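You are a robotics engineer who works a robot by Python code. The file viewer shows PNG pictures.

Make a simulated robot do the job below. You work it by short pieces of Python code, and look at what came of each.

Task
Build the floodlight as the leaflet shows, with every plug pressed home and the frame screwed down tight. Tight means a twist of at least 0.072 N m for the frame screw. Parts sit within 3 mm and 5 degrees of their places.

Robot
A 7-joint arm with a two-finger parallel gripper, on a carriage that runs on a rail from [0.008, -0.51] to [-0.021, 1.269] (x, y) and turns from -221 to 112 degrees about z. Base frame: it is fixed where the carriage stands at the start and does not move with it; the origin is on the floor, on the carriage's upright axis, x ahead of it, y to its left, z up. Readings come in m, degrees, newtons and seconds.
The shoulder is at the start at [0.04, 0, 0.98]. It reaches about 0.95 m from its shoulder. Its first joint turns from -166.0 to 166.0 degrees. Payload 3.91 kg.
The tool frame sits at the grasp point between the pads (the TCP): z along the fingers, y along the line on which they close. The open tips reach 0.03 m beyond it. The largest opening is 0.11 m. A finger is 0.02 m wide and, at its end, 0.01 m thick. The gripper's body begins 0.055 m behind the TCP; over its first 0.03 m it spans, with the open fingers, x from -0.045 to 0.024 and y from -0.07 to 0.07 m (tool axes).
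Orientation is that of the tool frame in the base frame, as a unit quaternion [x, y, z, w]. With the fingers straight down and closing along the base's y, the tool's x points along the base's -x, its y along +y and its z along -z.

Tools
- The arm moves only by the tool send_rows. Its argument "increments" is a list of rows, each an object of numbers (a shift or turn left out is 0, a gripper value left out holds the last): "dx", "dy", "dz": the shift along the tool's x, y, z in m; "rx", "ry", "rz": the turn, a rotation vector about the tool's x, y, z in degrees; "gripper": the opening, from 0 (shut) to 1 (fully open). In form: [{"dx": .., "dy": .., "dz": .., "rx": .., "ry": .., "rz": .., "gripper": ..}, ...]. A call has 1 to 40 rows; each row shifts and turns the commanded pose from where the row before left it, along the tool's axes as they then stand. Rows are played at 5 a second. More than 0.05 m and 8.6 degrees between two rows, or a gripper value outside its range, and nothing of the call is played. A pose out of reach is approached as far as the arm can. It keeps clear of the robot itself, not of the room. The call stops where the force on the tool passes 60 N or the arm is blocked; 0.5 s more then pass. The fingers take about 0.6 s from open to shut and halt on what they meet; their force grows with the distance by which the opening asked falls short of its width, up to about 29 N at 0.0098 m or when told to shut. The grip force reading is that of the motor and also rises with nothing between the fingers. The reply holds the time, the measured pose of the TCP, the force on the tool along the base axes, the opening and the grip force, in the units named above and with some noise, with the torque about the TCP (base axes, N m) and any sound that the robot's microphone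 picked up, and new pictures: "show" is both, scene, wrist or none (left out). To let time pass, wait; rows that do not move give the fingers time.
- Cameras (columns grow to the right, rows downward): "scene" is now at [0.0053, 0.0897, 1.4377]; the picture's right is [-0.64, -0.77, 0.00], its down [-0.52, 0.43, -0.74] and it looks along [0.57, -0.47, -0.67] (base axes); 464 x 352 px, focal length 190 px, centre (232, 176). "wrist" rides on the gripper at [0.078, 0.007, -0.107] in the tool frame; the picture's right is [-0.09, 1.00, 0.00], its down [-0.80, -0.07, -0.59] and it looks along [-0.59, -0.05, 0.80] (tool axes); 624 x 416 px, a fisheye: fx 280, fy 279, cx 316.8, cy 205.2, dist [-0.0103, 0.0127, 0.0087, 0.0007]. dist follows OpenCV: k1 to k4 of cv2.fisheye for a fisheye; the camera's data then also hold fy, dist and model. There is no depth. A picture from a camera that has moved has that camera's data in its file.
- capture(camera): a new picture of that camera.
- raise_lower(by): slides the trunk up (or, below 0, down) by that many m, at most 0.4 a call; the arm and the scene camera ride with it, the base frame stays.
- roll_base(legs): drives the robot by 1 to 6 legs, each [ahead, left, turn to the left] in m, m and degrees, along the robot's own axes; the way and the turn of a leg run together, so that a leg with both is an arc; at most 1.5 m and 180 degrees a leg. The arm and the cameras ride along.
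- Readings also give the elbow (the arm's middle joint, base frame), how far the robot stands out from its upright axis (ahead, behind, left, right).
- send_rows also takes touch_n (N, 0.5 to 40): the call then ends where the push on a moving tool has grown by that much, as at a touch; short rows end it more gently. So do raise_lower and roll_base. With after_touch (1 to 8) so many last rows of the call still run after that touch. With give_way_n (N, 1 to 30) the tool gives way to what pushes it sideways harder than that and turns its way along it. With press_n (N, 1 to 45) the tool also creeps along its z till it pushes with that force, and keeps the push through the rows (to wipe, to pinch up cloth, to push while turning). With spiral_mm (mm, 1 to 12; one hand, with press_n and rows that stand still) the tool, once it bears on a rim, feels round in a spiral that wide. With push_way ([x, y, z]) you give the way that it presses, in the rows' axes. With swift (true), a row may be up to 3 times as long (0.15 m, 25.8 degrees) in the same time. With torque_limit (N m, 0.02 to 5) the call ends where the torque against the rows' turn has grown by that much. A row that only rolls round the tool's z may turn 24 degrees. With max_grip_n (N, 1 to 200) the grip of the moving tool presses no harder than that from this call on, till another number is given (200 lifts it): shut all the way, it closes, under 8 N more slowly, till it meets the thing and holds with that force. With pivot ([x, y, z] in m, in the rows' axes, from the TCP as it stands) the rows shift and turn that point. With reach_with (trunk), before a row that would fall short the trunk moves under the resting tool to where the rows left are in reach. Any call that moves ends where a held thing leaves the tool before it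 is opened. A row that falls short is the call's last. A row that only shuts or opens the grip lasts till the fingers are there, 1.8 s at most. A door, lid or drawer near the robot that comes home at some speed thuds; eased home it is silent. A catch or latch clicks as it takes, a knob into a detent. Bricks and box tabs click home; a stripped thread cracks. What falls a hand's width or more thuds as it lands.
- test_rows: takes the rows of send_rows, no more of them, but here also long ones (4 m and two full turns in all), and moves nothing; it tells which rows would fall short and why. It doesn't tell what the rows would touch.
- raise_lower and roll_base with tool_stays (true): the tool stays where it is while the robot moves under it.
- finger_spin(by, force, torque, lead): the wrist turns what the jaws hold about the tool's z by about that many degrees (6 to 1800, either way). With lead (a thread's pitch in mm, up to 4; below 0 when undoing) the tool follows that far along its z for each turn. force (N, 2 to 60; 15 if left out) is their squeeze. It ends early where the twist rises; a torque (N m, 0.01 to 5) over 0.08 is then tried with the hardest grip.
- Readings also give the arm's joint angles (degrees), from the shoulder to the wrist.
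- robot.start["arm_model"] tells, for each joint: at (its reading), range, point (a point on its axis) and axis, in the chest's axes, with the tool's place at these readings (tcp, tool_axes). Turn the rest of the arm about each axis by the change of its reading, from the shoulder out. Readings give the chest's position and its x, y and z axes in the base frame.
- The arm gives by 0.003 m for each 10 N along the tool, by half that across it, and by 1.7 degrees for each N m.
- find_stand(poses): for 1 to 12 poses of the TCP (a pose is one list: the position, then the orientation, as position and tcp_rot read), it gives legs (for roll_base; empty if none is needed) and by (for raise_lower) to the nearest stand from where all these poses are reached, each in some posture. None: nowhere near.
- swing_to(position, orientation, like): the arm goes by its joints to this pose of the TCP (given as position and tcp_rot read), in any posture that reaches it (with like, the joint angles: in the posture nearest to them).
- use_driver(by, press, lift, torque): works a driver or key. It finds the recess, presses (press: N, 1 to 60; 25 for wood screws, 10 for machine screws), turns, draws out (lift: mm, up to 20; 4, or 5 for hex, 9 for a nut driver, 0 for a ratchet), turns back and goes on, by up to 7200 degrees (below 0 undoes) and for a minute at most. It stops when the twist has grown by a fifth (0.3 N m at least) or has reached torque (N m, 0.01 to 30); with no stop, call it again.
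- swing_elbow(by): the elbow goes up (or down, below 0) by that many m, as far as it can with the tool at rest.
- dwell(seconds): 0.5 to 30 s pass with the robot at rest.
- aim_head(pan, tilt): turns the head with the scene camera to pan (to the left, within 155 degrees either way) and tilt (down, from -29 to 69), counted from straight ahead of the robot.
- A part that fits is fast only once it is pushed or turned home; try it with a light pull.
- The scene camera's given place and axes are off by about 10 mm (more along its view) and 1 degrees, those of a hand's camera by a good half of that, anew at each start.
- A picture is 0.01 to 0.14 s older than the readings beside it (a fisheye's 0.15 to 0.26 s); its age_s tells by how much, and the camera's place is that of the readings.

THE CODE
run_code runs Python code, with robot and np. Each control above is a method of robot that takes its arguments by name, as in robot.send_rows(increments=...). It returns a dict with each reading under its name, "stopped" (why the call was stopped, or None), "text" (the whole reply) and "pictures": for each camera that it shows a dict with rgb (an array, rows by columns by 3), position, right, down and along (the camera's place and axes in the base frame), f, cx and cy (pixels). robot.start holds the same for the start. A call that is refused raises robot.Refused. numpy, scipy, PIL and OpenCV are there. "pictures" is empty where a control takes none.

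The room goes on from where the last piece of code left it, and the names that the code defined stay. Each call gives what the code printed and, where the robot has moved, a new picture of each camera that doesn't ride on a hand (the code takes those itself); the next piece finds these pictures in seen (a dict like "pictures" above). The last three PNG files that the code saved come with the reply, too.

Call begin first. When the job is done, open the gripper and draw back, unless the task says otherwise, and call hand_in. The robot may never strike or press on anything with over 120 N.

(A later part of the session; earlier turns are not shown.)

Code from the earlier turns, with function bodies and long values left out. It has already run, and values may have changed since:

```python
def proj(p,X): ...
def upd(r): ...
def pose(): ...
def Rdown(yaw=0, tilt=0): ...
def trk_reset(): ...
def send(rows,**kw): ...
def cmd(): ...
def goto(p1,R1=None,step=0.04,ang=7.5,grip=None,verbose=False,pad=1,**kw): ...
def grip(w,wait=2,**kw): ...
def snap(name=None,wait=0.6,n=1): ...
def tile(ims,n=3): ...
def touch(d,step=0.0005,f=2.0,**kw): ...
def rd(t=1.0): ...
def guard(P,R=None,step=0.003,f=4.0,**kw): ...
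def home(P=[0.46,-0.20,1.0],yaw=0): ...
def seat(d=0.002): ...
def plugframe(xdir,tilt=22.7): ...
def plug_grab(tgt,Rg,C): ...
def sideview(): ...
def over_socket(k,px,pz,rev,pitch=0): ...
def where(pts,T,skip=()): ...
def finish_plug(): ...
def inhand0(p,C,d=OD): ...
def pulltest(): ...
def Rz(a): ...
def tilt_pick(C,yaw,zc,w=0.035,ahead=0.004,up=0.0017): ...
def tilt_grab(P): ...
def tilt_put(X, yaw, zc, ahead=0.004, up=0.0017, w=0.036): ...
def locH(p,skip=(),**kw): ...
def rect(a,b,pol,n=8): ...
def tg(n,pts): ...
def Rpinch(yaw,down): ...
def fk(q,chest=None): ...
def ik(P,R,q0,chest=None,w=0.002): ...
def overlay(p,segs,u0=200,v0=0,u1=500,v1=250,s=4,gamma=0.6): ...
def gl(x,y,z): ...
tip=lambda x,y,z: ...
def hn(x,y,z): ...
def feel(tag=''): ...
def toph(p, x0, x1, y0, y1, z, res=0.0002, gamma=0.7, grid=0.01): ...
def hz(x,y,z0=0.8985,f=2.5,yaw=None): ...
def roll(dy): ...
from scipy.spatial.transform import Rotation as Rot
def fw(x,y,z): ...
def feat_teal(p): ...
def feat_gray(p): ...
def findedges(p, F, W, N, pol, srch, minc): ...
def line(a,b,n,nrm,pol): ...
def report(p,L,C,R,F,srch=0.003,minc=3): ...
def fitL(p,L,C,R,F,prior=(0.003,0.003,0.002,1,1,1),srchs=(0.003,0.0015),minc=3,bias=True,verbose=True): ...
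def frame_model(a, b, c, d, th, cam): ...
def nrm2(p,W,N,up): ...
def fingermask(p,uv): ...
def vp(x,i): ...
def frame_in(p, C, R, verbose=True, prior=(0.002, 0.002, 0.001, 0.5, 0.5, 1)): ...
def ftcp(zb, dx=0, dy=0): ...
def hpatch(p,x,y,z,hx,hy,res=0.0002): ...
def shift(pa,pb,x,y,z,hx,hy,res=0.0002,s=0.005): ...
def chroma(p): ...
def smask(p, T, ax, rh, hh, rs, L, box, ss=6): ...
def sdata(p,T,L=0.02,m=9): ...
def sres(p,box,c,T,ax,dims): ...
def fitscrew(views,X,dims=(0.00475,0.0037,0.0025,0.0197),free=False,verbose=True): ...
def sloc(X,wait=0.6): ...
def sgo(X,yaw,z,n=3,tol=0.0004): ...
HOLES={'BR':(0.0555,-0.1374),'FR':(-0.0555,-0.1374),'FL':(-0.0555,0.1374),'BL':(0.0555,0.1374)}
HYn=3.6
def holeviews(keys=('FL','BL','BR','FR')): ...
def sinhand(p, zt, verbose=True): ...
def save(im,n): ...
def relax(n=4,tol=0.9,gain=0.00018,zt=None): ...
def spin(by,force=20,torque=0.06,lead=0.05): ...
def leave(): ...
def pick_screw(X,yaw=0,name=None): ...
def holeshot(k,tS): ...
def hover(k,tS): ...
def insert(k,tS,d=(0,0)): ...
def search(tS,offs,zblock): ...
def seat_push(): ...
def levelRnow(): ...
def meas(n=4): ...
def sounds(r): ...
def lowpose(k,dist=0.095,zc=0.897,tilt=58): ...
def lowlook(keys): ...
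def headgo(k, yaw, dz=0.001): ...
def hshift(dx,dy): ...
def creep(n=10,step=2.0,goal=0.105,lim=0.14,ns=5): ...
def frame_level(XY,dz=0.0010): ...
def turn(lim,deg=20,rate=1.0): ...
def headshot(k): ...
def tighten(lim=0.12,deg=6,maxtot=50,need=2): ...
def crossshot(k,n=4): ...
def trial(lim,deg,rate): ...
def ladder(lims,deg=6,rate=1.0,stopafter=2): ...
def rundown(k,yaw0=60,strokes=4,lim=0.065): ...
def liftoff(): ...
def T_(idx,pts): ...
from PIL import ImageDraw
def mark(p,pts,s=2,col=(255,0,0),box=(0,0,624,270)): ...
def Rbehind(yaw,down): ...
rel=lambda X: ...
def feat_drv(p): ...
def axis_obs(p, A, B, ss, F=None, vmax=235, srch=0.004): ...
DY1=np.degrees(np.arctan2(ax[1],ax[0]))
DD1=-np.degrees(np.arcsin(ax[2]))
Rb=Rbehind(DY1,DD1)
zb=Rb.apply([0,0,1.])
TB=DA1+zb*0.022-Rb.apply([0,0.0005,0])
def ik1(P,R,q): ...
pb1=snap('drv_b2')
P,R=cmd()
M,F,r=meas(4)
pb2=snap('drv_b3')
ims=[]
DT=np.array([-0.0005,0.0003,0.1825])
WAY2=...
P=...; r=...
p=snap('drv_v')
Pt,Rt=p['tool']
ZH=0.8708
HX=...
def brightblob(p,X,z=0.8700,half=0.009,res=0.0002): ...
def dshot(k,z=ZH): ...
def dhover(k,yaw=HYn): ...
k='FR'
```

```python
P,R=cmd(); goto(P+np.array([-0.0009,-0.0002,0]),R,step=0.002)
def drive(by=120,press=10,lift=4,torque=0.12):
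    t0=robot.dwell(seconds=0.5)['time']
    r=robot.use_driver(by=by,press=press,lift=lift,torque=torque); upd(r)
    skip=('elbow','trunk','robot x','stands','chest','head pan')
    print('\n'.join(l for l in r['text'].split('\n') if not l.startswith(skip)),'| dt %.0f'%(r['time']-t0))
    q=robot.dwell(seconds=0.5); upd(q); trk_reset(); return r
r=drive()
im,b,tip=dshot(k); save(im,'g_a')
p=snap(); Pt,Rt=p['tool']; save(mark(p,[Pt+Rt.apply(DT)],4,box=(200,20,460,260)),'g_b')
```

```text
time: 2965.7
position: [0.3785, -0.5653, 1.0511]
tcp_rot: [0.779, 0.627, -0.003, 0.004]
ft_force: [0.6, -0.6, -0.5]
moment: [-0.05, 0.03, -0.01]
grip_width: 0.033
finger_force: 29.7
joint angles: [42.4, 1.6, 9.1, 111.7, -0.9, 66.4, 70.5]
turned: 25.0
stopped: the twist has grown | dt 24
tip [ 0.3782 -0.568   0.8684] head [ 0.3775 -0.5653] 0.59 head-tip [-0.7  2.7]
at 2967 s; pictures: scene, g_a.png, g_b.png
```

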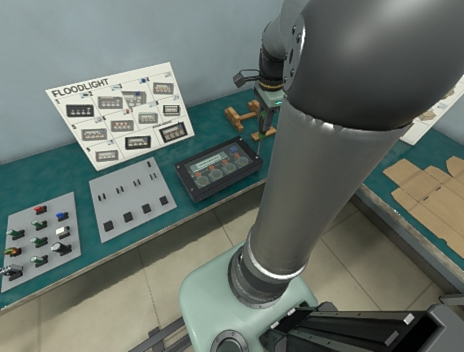

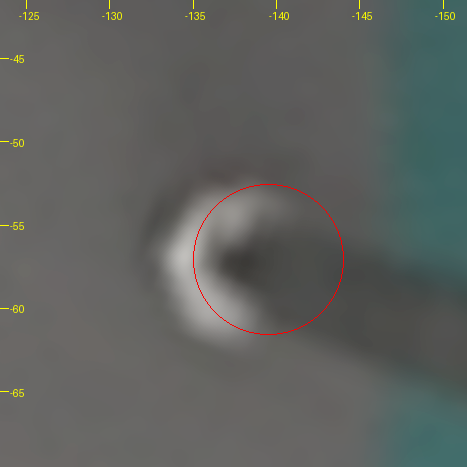

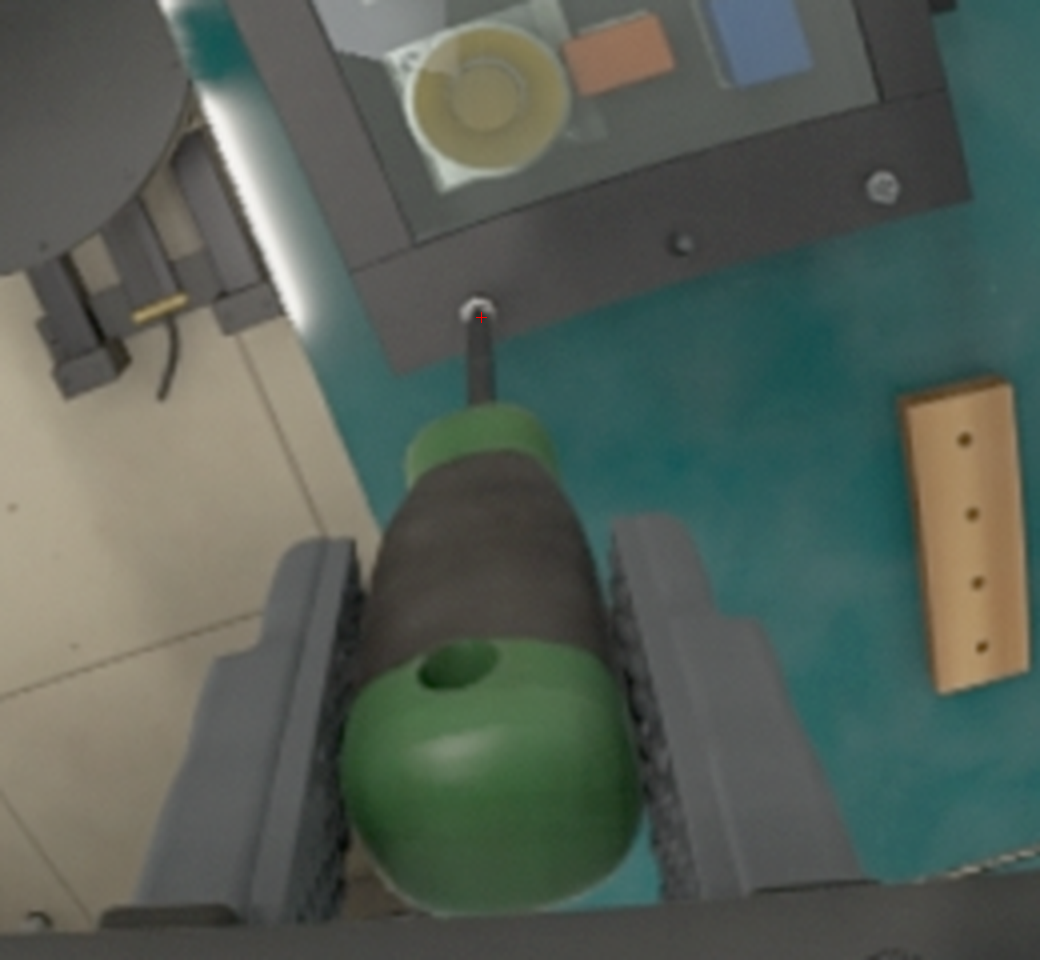

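```python
def confirm(lim=0.11,deg=20,press=8,rate=1.0):
    R0_=pose()[1]
    r=robot.send_rows(increments=[{}]*4,press_n=press); upd(r); print('pressed',r['position'],r['ft_force'],r['moment'])
    r=robot.send_rows(increments=[{'rz':rate}]*int(deg/rate),press_n=press,torque_limit=lim); upd(r)
    ang=(R0_.inv()*Rot.from_quat(r['tcp_rot'])).as_rotvec(degrees=True)[2]
    print('lim %.2f turned %.1f'%(lim,ang),'|',r['stopped'],'| M',r['moment'],'F',r['ft_force'],r['position'],r['grip_width'],sounds(r))
    M,F,r2=meas(4); print('   rest M',M.round(3),'F',F.round(1)); trk_reset()
    return r,ang
r,ang=confirm()
```

```text
pressed [0.3785, -0.5653, 1.0511] [-0.1, 0.4, 6.5] [0.01, 0.05, -0.01]
lim 0.11 turned 2.2 | stopped in row 4: the torque grew by the amount asked; the commanded pose is now the measured one | M [0.0, -0.04, 0.03] F [-0.1, -0.4, -0.2] [0.3785, -0.5652, 1.0511] 0.033 []
   rest M [0.012 0.008 0.04 ] F [-0. -0.  0.]
at 2972 s; pictures: scene
```

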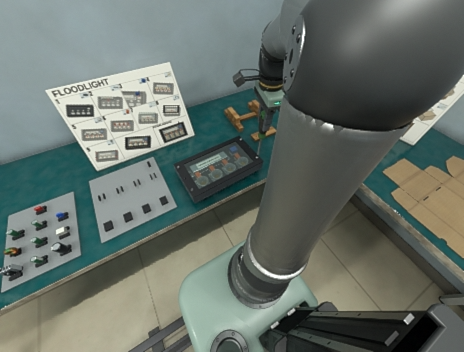

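```python
def drawout():
    P,R=cmd(); r=goto(P+np.array([0,0,0.012]),R,step=0.0015,touch_n=5.0); print('out',r['stopped'],r['ft_force'])
    if r['stopped']: return False
    P,R=cmd(); goto(np.array([P[0],P[1],1.095]),R,step=0.01); return True
if drawout():
    goto([0.40,-0.50,1.10],Rdown(HYn),step=0.02)
    k='BL'; dhover(k)
```

```text
out None [0.4, 0.3, 0.2]
tip [ 0.4725 -0.2839  0.8936] head [ 0.4709 -0.2836] 0.86 head-tip [-1.5  0.3]
tip [ 0.4727 -0.284   0.8847] head [ 0.4712 -0.284 ] 0.86 head-tip [-1.6 -0.1]
tip [ 0.4729 -0.2837  0.8774] head [ 0.4718 -0.2833] 0.60 head-tip [-1.1  0.4]
at 2985 s; pictures: scene, g_a.png
```

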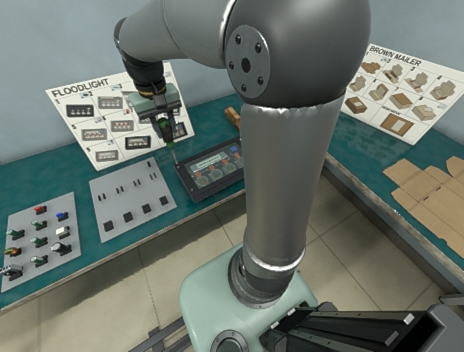

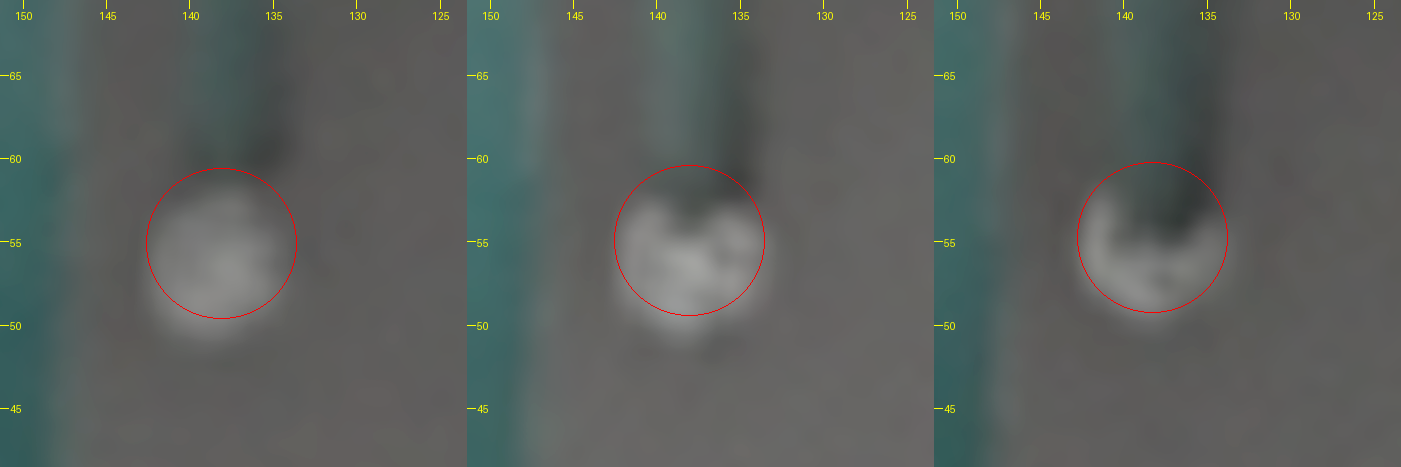

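```python
P,R=cmd(); goto(P+np.array([-0.0004,0.0001,0]),R,step=0.002)
r=drive(by=150)
im,b,tip=dshot(k); save(im,'g_a')
if r['stopped'] and 'twist' in r['stopped'] and tip[2]<0.8700: r,ang=confirm()
```

```text
time: 3007.5
position: [0.4718, -0.2834, 1.0513]
tcp_rot: [0.668, 0.744, 0.0, 0.003]
ft_force: [-0.4, 0.2, 0.0]
moment: [0.02, 0.01, 0.01]
grip_width: 0.0329
finger_force: 29.1
joint angles: [7.6, 7.1, 17.1, 105.5, -2.4, 67.5, 95.2]
turned: 25.0
stopped: the twist has grown | dt 22
tip [ 0.4726 -0.2851  0.8691] head [ 0.4712 -0.2822] 0.53 head-tip [-1.4  2.9]
pressed [0.4717, -0.2833, 1.0513] [0.0, -0.2, 8.4] [-0.05, 0.03, 0.02]
lim 0.11 turned 1.9 | stopped in row 4: the torque grew by the amount asked; the commanded pose is now the measured one | M [-0.01, 0.03, 0.04] F [-0.2, 0.0, 0.1] [0.4715, -0.2832, 1.0513] 0.0329 []
   rest M [0.008 0.005 0.02 ] F [-0.  -0.1 -0. ]
at 3013 s; pictures: scene, g_a.png
```

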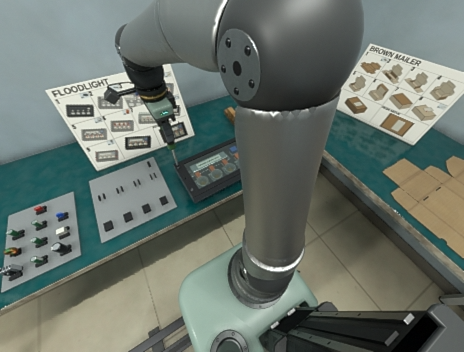

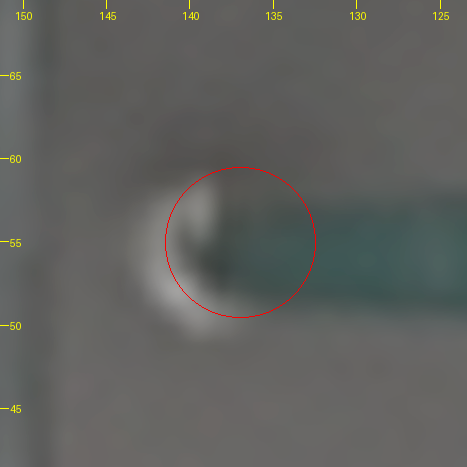

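```python
if drawout():
    goto([0.48,-0.40,1.10],Rdown(HYn),step=0.02)
    k='BR'; HX[k]=HX[k]+[-0.0008,0]; dhover(k)
```

```text
out None [0.4, 0.0, -0.9]
tip [ 0.4903 -0.561   0.8924] head [ 0.4894 -0.5596] 0.95 head-tip [-1.   1.4]
tip [ 0.4893 -0.5599  0.8839] head [ 0.489  -0.5606] 0.69 head-tip [-0.3 -0.6]
tip [ 0.4882 -0.5604  0.8775] head [ 0.4885 -0.5601] 0.46 head-tip [0.2 0.3]
at 3025 s; pictures: scene, g_a.png
```

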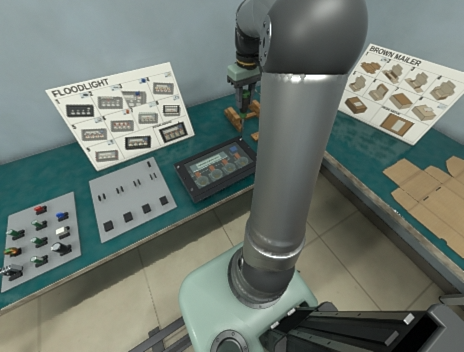

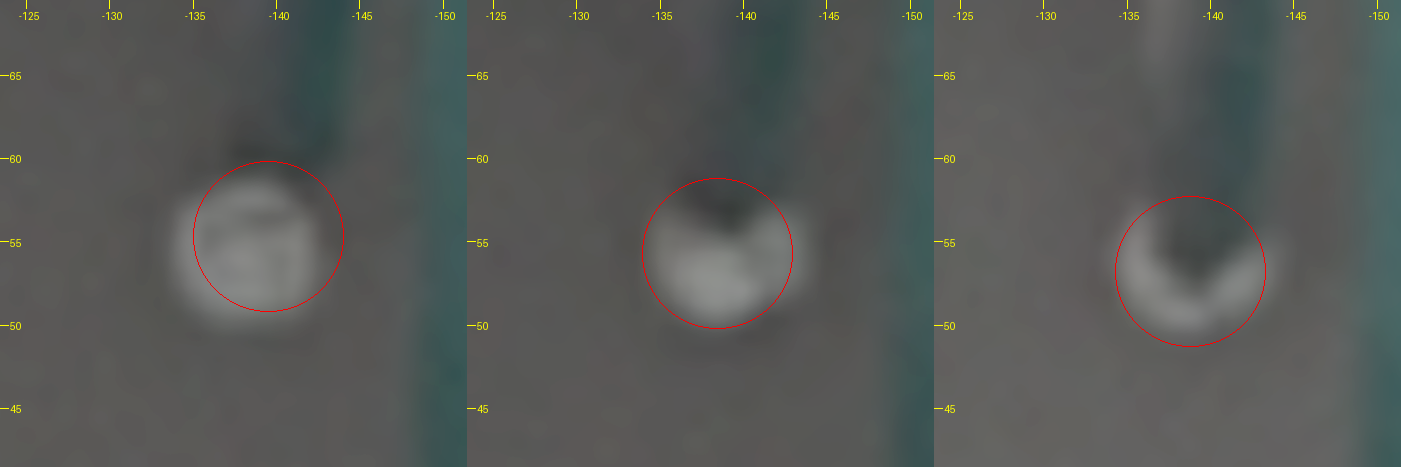

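```python
P,R=cmd(); goto(P+np.array([0.0009,0.0,0]),R,step=0.002)
r=drive(by=150)
im,b,tip=dshot(k); save(im,'g_b')
if r['stopped'] and 'twist' in r['stopped'] and tip[2]<0.8700:
    r,ang=confirm()
    if r['stopped'] and drawout():
        goto([0.40,-0.40,1.10],Rdown(HYn),step=0.02)
        k='FL'; HX[k]=HX[k]+[-0.0006,0]; dhover(k)
```

```text
time: 3049.8
position: [0.4899, -0.5603, 1.0498]
tcp_rot: [0.897, 0.442, -0.001, 0.001]
ft_force: [-0.1, -0.5, -0.3]
moment: [0.02, 0.0, -0.01]
grip_width: 0.0329
finger_force: 28.8
joint angles: [14.3, 15.9, -14.4, 94.1, 4.0, 70.5, 99.0]
turned: 37.0
stopped: the twist has grown | dt 23
tip [ 0.4893 -0.5614  0.8678] head [ 0.4897 -0.5584] 0.65 head-tip [0.4 3. ]
pressed [0.4898, -0.5603, 1.0498] [-0.5, 0.2, 6.8] [0.03, 0.04, 0.01]
lim 0.11 turned 3.2 | stopped in row 5: the torque grew by the amount asked; the commanded pose is now the measured one | M [-0.02, 0.04, 0.05] F [-0.5, 0.1, 1.1] [0.4907, -0.5602, 1.0516] 0.0329 []
   rest M [ 0.008 -0.002  0.055] F [-0.  -0.   0.1]
t 3056.6 pos [0.4911, -0.5595, 1.0508] q [0.909, 0.416, -0.003, -0.001] F [-0.9, 0.1, 0.9] M [0.05, 0.08, 0.01] w 0.0329 gf 29.0 stop: stopped in row 4: the force on the tool changed by as much as was asked; the commanded pose now lies on the row's line, as far along as the tool got
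  >> joints allow a turn about the tool's z of: [70.0, -290.0]
  >> stopped in row 4: the force on the tool changed by as much as was asked; the commanded pose now lies on the row's line, as far along as the tool got
out stopped in row 4: the force on the tool changed by as much as was asked; the commanded pose now lies on the row's line, as far along as the tool got [-0.9, 0.1, 0.9]
at 3057 s; pictures: scene, g_b.png
```

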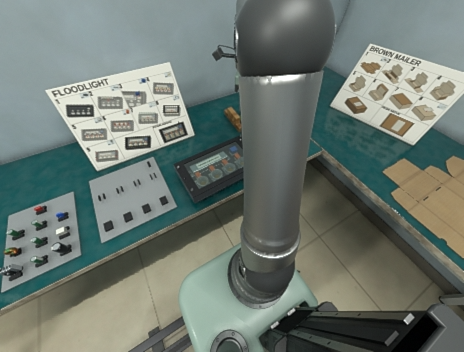

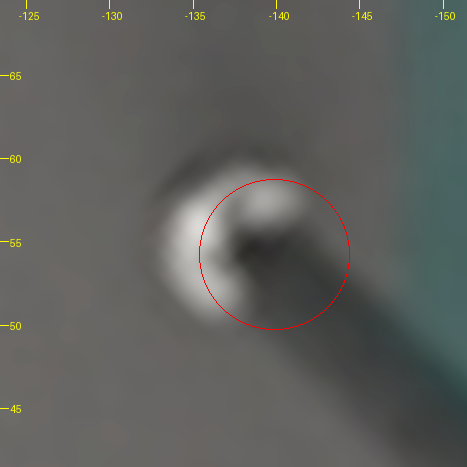

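```python
M,F,r=meas(5); print(M.round(3),F.round(1),r['position'])
r=send([{'rz':-0.5}]*2+[{}],torque_limit=0.07); print(r['stopped'])
M,F,r=meas(5); print(M.round(3),F.round(1),r['position'])
ok=drawout(); print(ok)
p=snap(); Pt,Rt=p['tool']; save(mark(p,[Pt+Rt.apply(DT)],4,box=(200,20,460,260)),'g_b')
```

```text
[0.108 0.166 0.004] [-1.1  0.4  0.2] [0.4916, -0.5598, 1.0507]
None
[-0.048  0.196  0.02 ] [-1.2 -0.4 -0.6] [0.4917, -0.5582, 1.0512]
out None [0.0, -0.9, -1.7]
True
at 3066 s; pictures: scene, g_b.png
```

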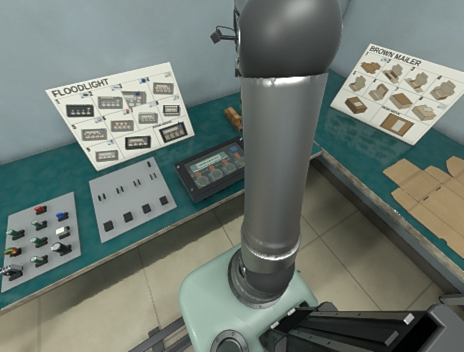

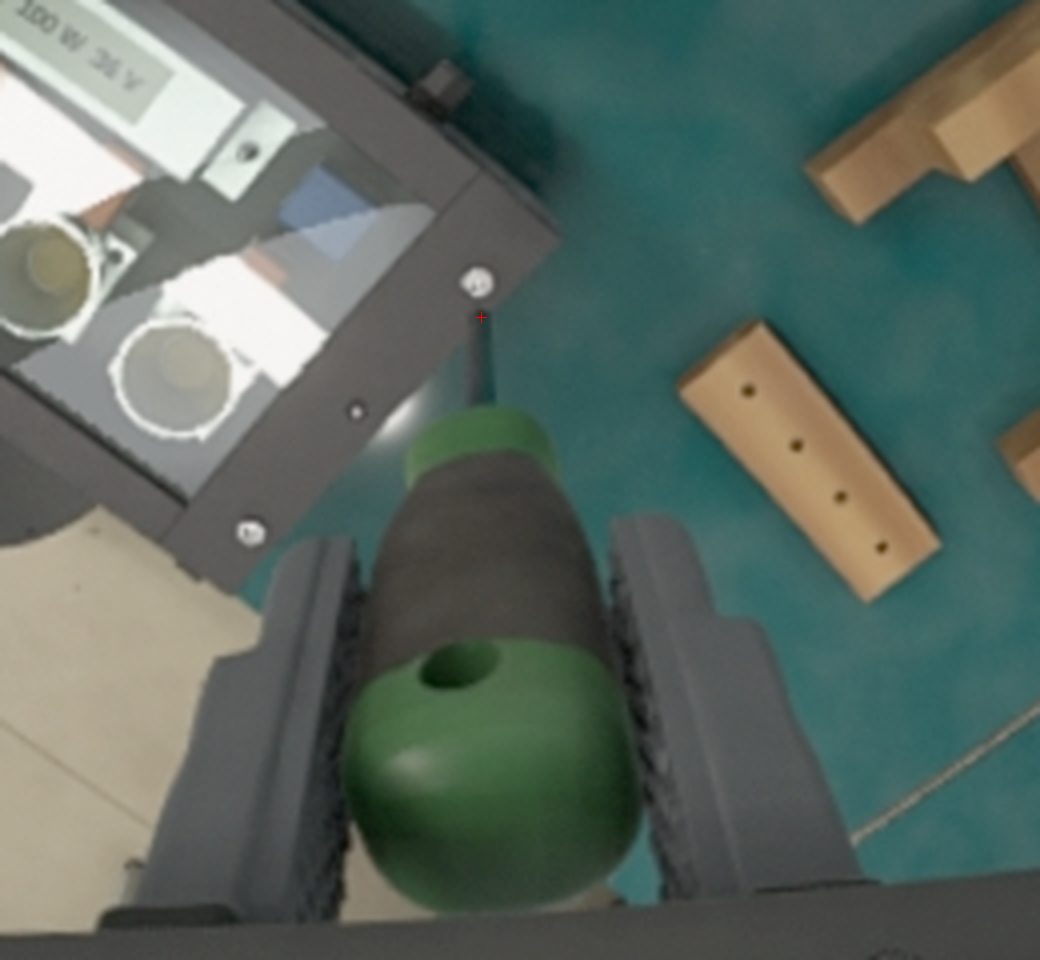

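```python
goto([0.44,-0.48,1.10],Rdown(-60),step=0.02); goto([0.40,-0.40,1.10],Rdown(HYn),step=0.02)
k='FL'; HX[k]=HX[k]+[-0.0006,0]; dhover(k)
```

```text
tip [ 0.3587 -0.2911  0.8932] head [ 0.3597 -0.2925] 0.84 head-tip [ 1.  -1.4]
tip [ 0.359  -0.291   0.8846] head [ 0.3597 -0.2926] 0.65 head-tip [ 0.7 -1.6]
tip [ 0.3599 -0.2908  0.8777] head [ 0.3591 -0.292 ] 0.47 head-tip [-0.8 -1.2]
at 3076 s; pictures: scene, g_a.png
```

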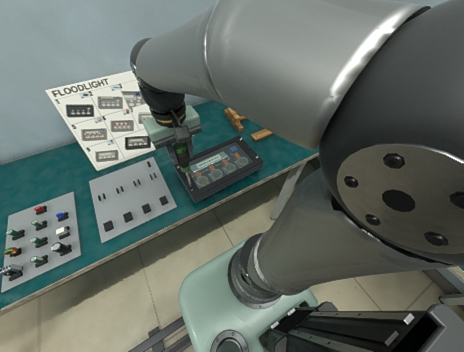

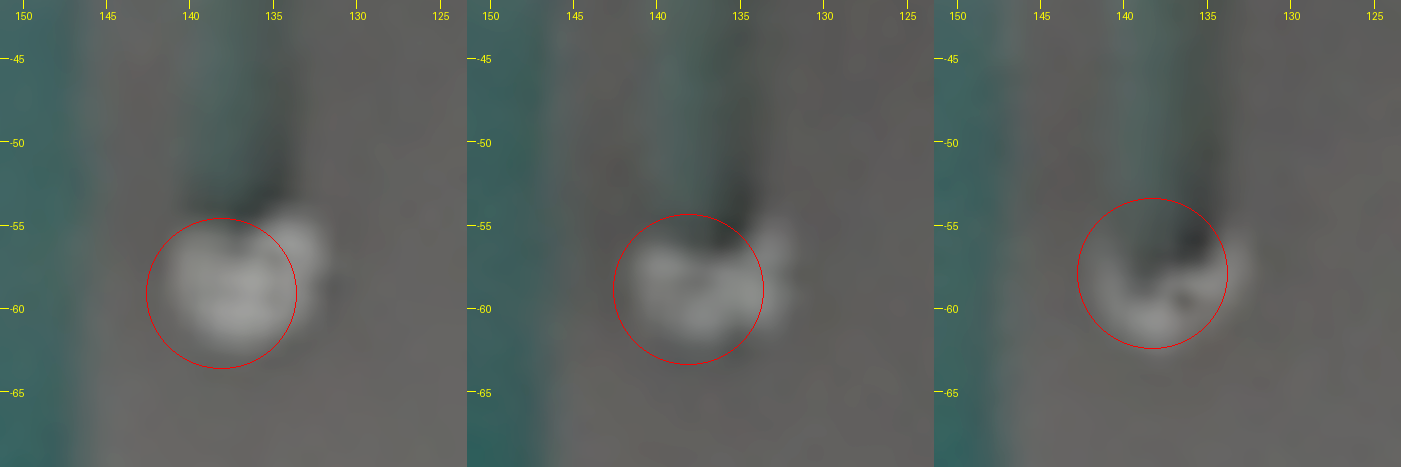

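```python
r=robot.dwell(seconds=0.5); print(r['joint angles'],r['elbow'])
P,R=cmd(); goto([P[0]+0.04,P[1]-0.05,1.11],R,step=0.01)
goto([0.42,-0.55,1.11],R,step=0.02)
roll(0.27)
home([0.40,-0.30,1.12],HYn)
HX[k]=np.array([0.3603,-0.2915]); dhover(k)
r=robot.dwell(seconds=0.5); print(r['joint angles'],r['elbow'])
```

```text
[-0.6, -10.1, 8.2, 122.0, 1.5, 68.0, 5.5] [0.0181, -0.3456, 1.3661]
base [-0.0003, -0.0896, 1.5] None [0.4167, -0.2843, 1.1075] [ 0.4167 -0.2843  1.1075]
[17.9, 2.7, -14.3, 99.2, 0.7, 78.2, -34.9] [0.3999, -0.3003, 1.1187] None
tip [ 0.3601 -0.2912  0.8926] head [ 0.3593 -0.2925] 0.97 head-tip [-0.8 -1.3]
tip [ 0.3594 -0.291   0.8855] head [ 0.3594 -0.2928] 0.70 head-tip [-0.1 -1.8]
tip [ 0.3612 -0.2917  0.8776] head [ 0.3592 -0.2917] 0.71 head-tip [-1.9  0.1]
[18.4, -1.2, -14.9, 113.2, -0.4, 68.0, -35.3] [0.0666, -0.1075, 1.3646]
at 3092 s; pictures: scene, g_a.png
```

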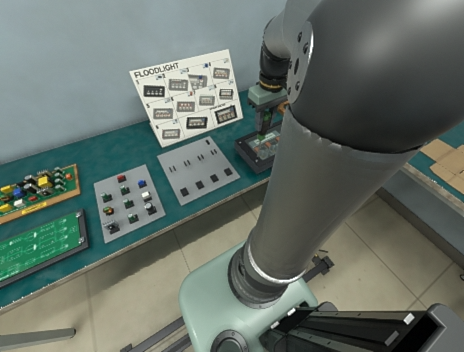

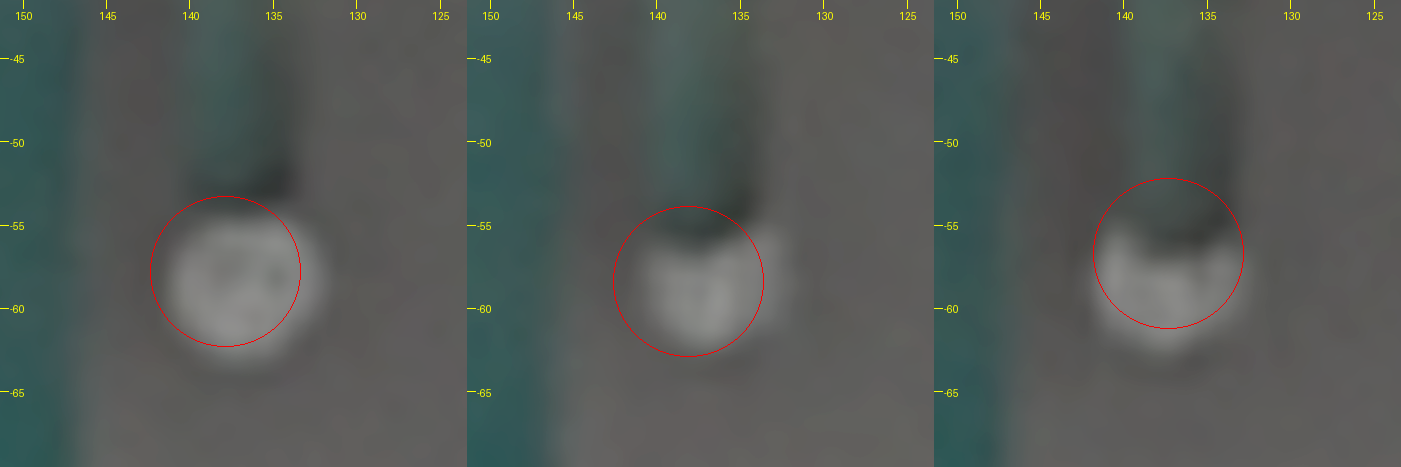

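```python
P,R=cmd(); goto(P+np.array([-0.0007,-0.0002,0]),R,step=0.002)
r=drive(by=150)
im,b,tip=dshot(k); save(im,'g_b')
if r['stopped'] and 'twist' in r['stopped'] and tip[2]<0.8700:
    r,ang=confirm()
```

```text
time: 3112.4
position: [0.3585, -0.2909, 1.051]
tcp_rot: [0.522, 0.853, 0.0, 0.004]
ft_force: [0.3, 0.0, 0.2]
moment: [0.01, -0.05, 0.03]
grip_width: 0.0329
finger_force: 28.9
joint angles: [18.9, -1.4, -14.4, 114.9, -0.3, 65.8, 30.8]
turned: 41.0
stopped: the twist has grown | dt 19
tip [ 0.3609 -0.292   0.8678] head [ 0.3579 -0.29  ] 0.46 head-tip [-3.1  2.1]
pressed [0.3584, -0.2909, 1.051] [-0.2, 0.8, 8.4] [0.04, 0.06, 0.01]
lim 0.11 turned 1.8 | stopped in row 4: the torque grew by the amount asked; the commanded pose is now the measured one | M [0.02, -0.02, 0.06] F [0.3, 0.1, -0.9] [0.3584, -0.2909, 1.051] 0.0329 []
   rest M [-0.002 -0.     0.035] F [-0.1 -0.  -0.3]
at 3118 s; pictures: scene, g_b.png
```

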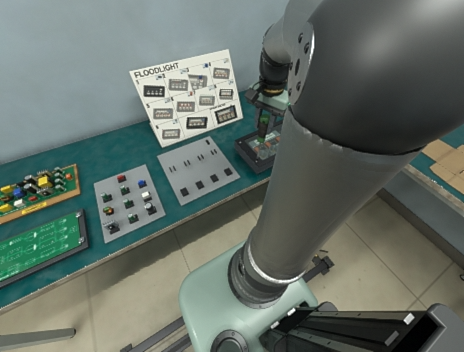

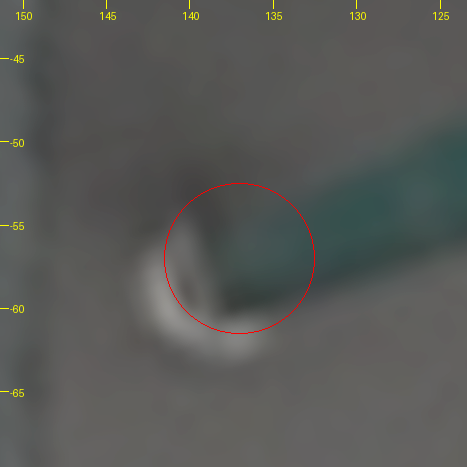

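```python
ok=drawout()
if ok:
    goto([0.41,-0.30,1.11],Rdown(-30),step=0.02)
    roll(-0.27)
    home([0.40,-0.57,1.12],-103.5)
    k='FR'; HX[k]=np.array([0.3782,-0.5667]); dhover(k,-103.5)
```

```text
out None [0.0, -0.8, -1.2]
base [0.0058, -0.3657, 1.2] None [0.4147, -0.5783, 1.1086] [ 0.4147 -0.5783  1.1086]
[15.6, 1.9, -16.0, 100.2, 0.6, 78.2, 72.9] [0.4009, -0.5706, 1.1214] None
tip [ 0.3777 -0.567   0.8922] head [ 0.3783 -0.5656] 1.00 head-tip [0.6 1.4]
tip [ 0.3776 -0.5661  0.8849] head [ 0.379  -0.5658] 0.90 head-tip [1.4 0.3]
tip [ 0.3777 -0.5669  0.8776] head [ 0.3778 -0.5658] 0.75 head-tip [0.1 1.1]
at 3133 s; pictures: scene, g_a.png
```

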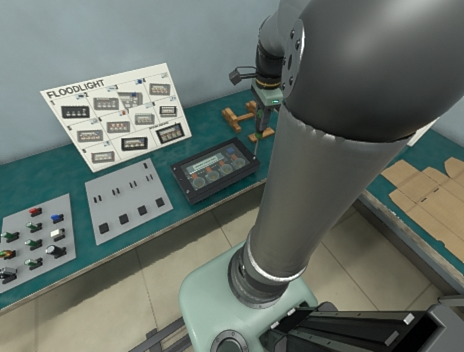

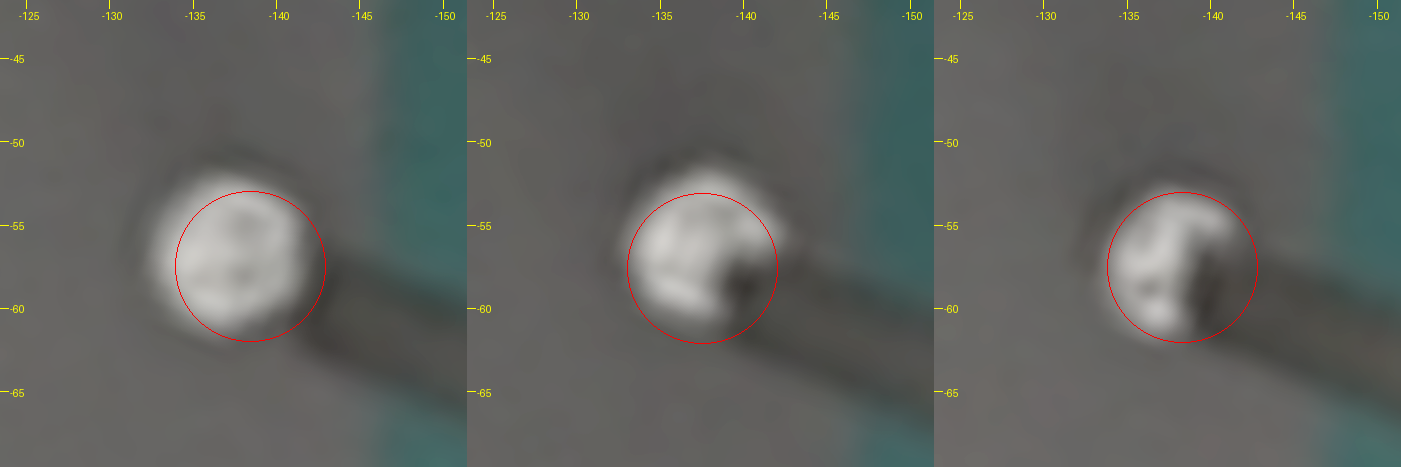

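```python
P,R=cmd(); goto(P+np.array([0.0009,0.0003,0]),R,step=0.002)
r=touch([0,0,-0.011],step=0.0005,f=3.0); a=rd(0.6); print(r['stopped'],a)
r=robot.send_rows(increments=[{}]*8,press_n=6); upd(r); print(r['position'],r['ft_force'],r['moment']); trk_reset()
im,b,tip=dshot(k); save(im,'g_a')
if r['position'][2]<1.0522: r,ang=confirm(0.10,12)
```

```text
stopped in row 17: the force on the tool changed by as much as was asked; the commanded pose now lies on the row's line, as far along as the tool got (array([ 0.3797, -0.5652,  1.0528]), array([-0.66, -0.74,  0.37]), array([-0.14,  0.15,  0.01]))
[0.3798, -0.5649, 1.053] [-2.2, -0.5, 5.0] [-0.23, 0.31, 0.0]
tip [ 0.3788 -0.5676  0.8702] head [ 0.3767 -0.5648] 0.47 head-tip [-2.1  2.8]
at 3141 s; pictures: scene, g_a.png
```

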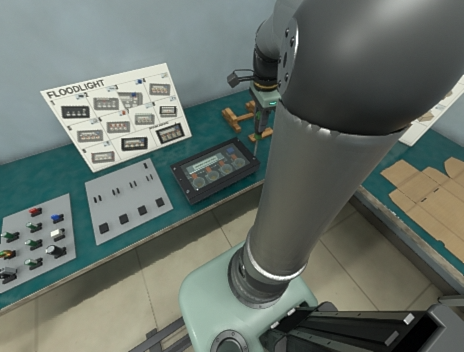

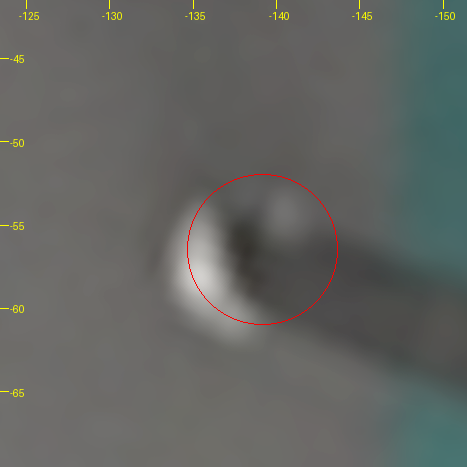

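```python
for i in range(4):
    M,F,r=meas(2); d=np.array([-M[1],M[0],0])/0.1825   # side force at the tip from the moment
    print(r['position'],F.round(1),d.round(1))
    if r['position'][2]<1.0520: break
    n=np.linalg.norm(d); dv=d/n*min(0.0007,n*0.0006) if n>0.3 else np.zeros(3)
    t=pose()[1].inv().apply(dv)
    r=robot.send_rows(increments=[{'dx':float(t[0])/2,'dy':float(t[1])/2}]*2+[{}]*5,press_n=6); upd(r); trk_reset()
print(r['position'],r['ft_force'],r['moment'])
im,b,tip=dshot(k); save(im,'g_a')
if r['position'][2]<1.0522: r,ang=confirm(0.10,12)
```

```text
[0.3799, -0.5649, 1.0529] [-1.4 -1.1  4.1] [-1.6 -1.3  0. ]
[0.3808, -0.5654, 1.0516] [-1.4 -1.6  4.1] [-1.2 -1.4  0. ]
[0.3808, -0.5654, 1.0516] [-1.0, -2.5, 3.3] [-0.27, 0.23, 0.0]
tip [ 0.3782 -0.5683  0.8685] head [ 0.3766 -0.5654] 0.54 head-tip [-1.5  2.9]
pressed [0.3807, -0.5655, 1.0516] [-1.1, -0.5, 8.4] [-0.2, 0.25, -0.03]
lim 0.10 turned 2.5 | stopped in row 4: the torque grew by the amount asked; the commanded pose is now the measured one | M [-0.07, 0.08, 0.03] F [-0.3, -1.1, -0.9] [0.3799, -0.5645, 1.0498] 0.0328 []
   rest M [-0.062  0.065  0.042] F [-0.3 -0.4 -0.1]
at 3149 s; pictures: scene, g_a.png
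```

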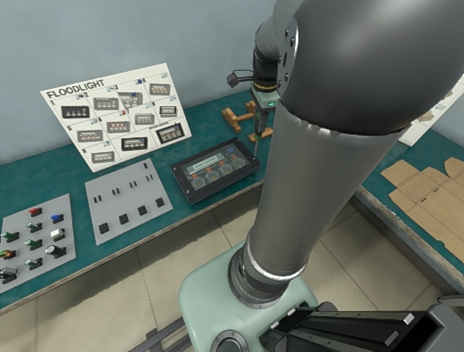

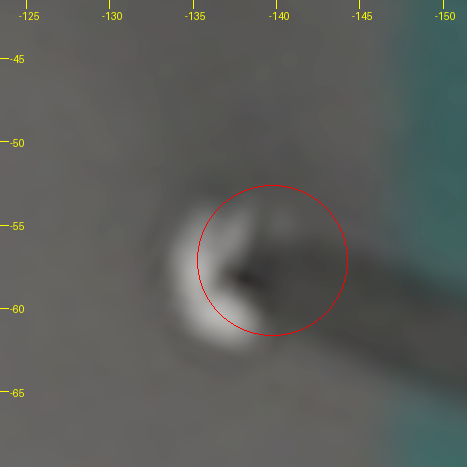

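```python
ok=drawout()
if ok:
    goto([0.38,-0.70,1.11],Rdown(-150),step=0.02,ang=5)
    for P,dn in WAY2[::-1]:
        r=goto(P,Rbehind(DY1,dn),step=0.02,ang=4); print(dn,r['joint angles'],r['stopped'],np.linalg.norm(np.array(r['position'])-P).round(4),r['grip_width'])
        if r['stopped'] or np.linalg.norm(np.array(r['position'])-P)>0.005: break
    else:
        goto(TB+np.array([-0.003,0,0.05]),Rb,step=0.015)
        r=guard(TB+np.array([0,0,0.010]),Rb,step=0.003,f=3.0); print(r['position'],r['stopped'])
p=snap(); Pt,Rt=p['tool']
save(tile([mark(q,[q['tool'][0]+q['tool'][1].apply([0,0.0005,z]) for z in (0,0.082,0.183)],5,box=(250,70,400,260)) for q in (pb1,p)],2),'g_b')
```

```text
t 3150.5 pos [0.3807, -0.5646, 1.0503] q [0.799, 0.601, -0.007, 0.003] F [0.1, 0.2, 0.1] M [-0.02, 0.03, -0.02] w 0.0328 gf 28.5 stop: stopped in row 3: the force on the tool changed by as much as was asked; the commanded pose now lies on the row's line, as far along as the tool got
  >> joints allow a turn about the tool's z of: [90.0, -240.0]
  >> stopped in row 3: the force on the tool changed by as much as was asked; the commanded pose now lies on the row's line, as far along as the tool got
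out stopped in row 3: the force on the tool changed by as much as was asked; the commanded pose now lies on the row's line, as far along as the tool got [0.1, 0.2, 0.1]
at 3151 s; pictures: scene, g_b.png
```

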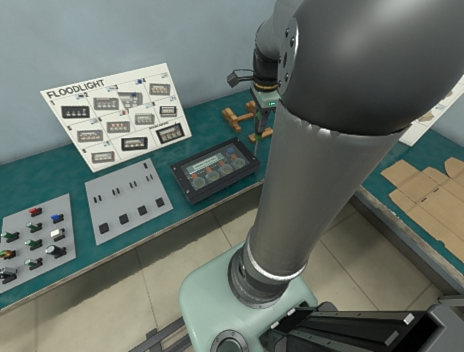

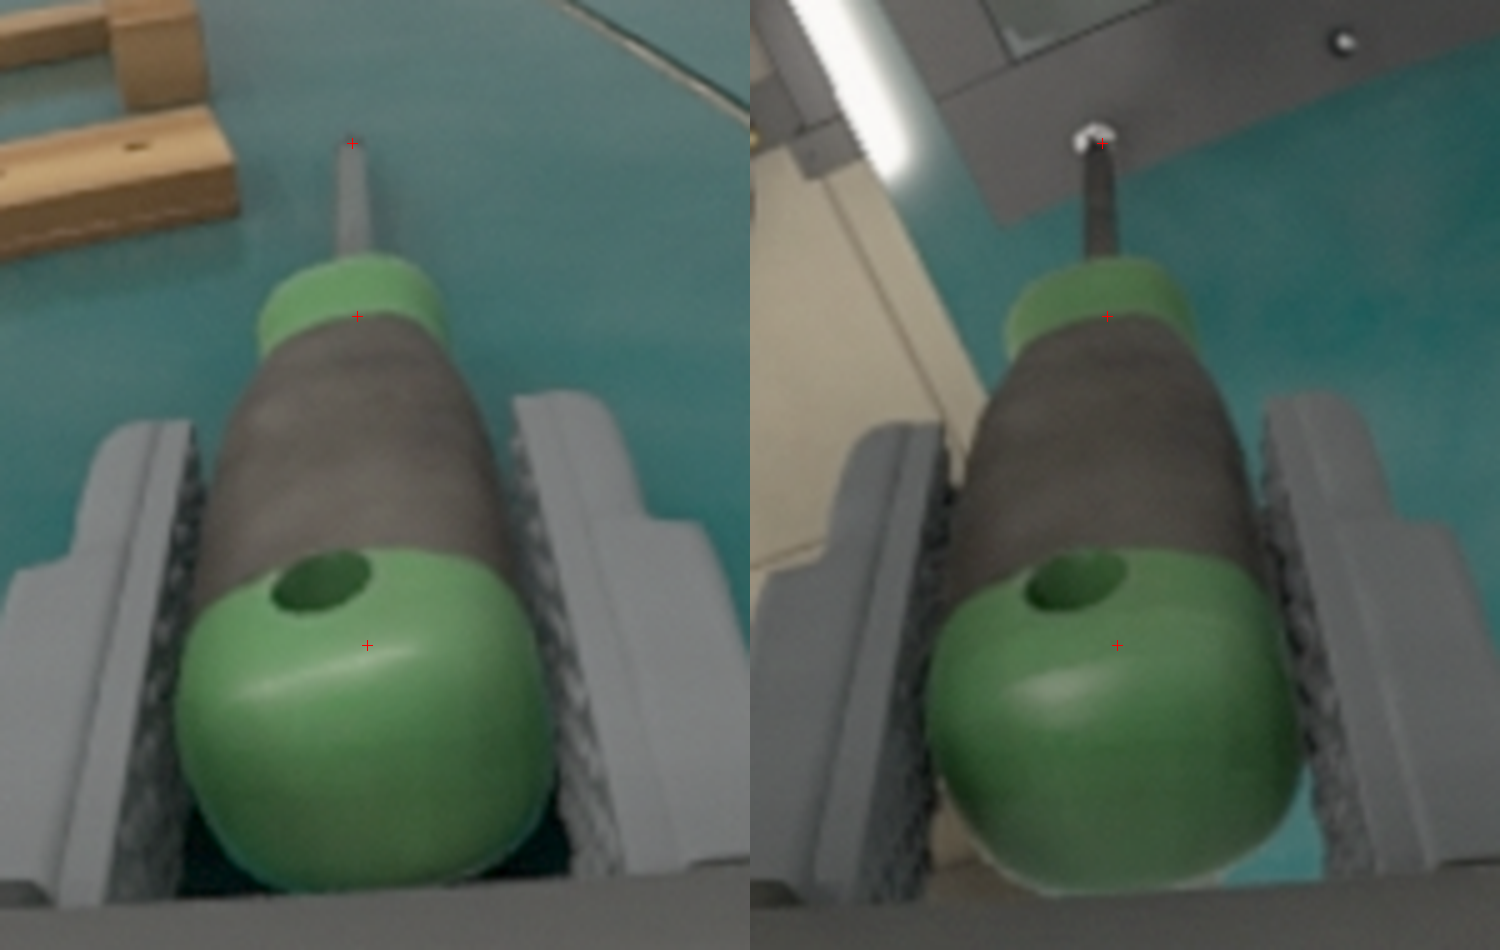

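```python
M,F,r=meas(3); print(M.round(3),F.round(1),r['position'])
r=send([{'rz':-0.5}]*2+[{}],torque_limit=0.05); print(r['stopped'])
M,F,r=meas(3); print(M.round(3),F.round(1),r['position'])
ok=drawout(); print(ok)
if ok:
    goto([0.38,-0.70,1.11],Rdown(-150),step=0.02,ang=5)
    for P,dn in WAY2[::-1]:
        r=goto(P,Rbehind(DY1,dn),step=0.02,ang=4); print(dn,r['joint angles'],r['stopped'],np.linalg.norm(np.array(r['position'])-P).round(4),r['grip_width'])
        if r['stopped'] or np.linalg.norm(np.array(r['position'])-P)>0.005: break
    else:
        goto(TB+np.array([-0.003,0,0.05]),Rb,step=0.015)
        r=guard(TB+np.array([0,0,0.010]),Rb,step=0.003,f=3.0); print(r['position'],r['stopped'])
p=snap(); Pt,Rt=p['tool']
save(tile([mark(q,[q['tool'][0]+q['tool'][1].apply([0,0.0005,z]) for z in (0,0.082,0.183)],5,box=(250,70,400,260)) for q in (pb1,p)],2),'g_b')
```

```text
[-0.017  0.023  0.017] [-0.1 -0.2  0.2] [0.3807, -0.5645, 1.0503]
None
[-0.007  0.013  0.007] [-0.2  0.2 -0.9] [0.3807, -0.5652, 1.0521]
out None [0.7, 0.1, -1.7]
True
89.99 [20.3, 12.9, -31.0, 90.0, 6.9, 78.8, 140.0] None 0.0006 0.0329
75 [25.5, 8.3, -32.3, 98.3, 16.4, 64.8, 129.8] None 0.0009 0.0329
45 [34.3, 2.7, -33.8, 119.8, 58.2, 45.1, 86.3] None 0.0017 0.0326
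15 [47.1, 18.3, -34.2, 133.6, 106.1, 74.3, 33.6] None 0.0018 0.0326
4.626829017297261 [52.7, 30.7, -29.8, 134.1, 115.1, 91.1, 22.9] None 0.0015 0.0326
[0.3531, -0.7652, 0.8265] None
at 3176 s; pictures: scene, g_b.png
```

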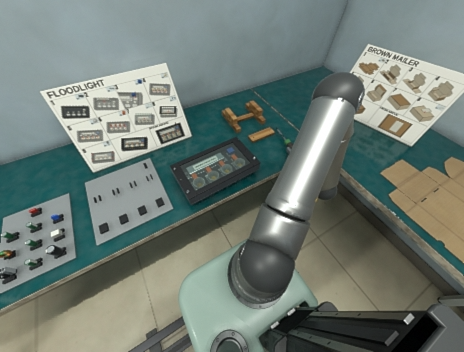

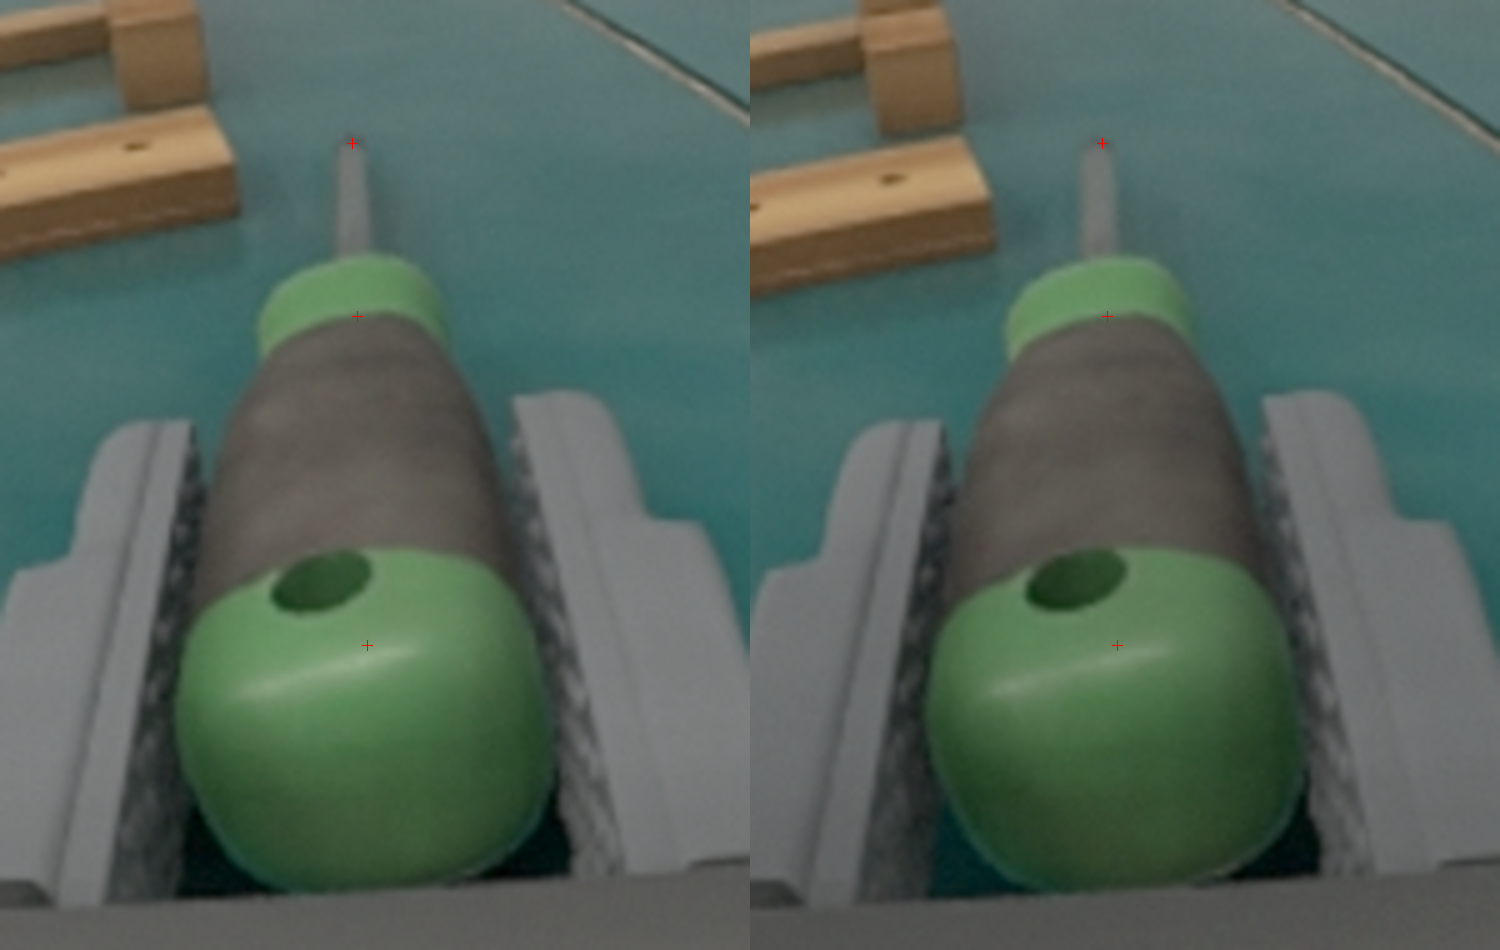

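```python
r=touch([0,0,-0.012],step=0.0004,f=2.5); a=rd(0.6); print(r['stopped'],a,TB)
if a[0][2]<TB[2]+0.0025:
    r=grip(0.0375,wait=3); print(r['grip_width'],r['ft_force'],sounds(r))
    robot.dwell(seconds=1.5); p1=snap()
    r=grip(0.052,wait=3); robot.dwell(seconds=1.5)
    P,R=cmd(); r=guard(P-zb*0.075,Rb,step=0.004,f=3.0); print(r['position'],r['stopped'])
    p2=snap()
    save(tile([mark(q,[],4,box=(220,50,420,270)) for q in (p1,p2)],2),'g_b')
```

```text
stopped in row 24: the force on the tool changed by as much as was asked; the commanded pose now lies on the row's line, as far along as the tool got (array([ 0.352 , -0.7638,  0.8193]), array([-0.35, -0.49,  0.17]), array([-0.04, -0.01, -0.06])) [ 0.3508 -0.7641  0.8176]
0.0377 [0.1, 0.6, 0.5] []
[0.2786, -0.7512, 0.8246] None
at 3192 s; pictures: scene, g_b.png
```

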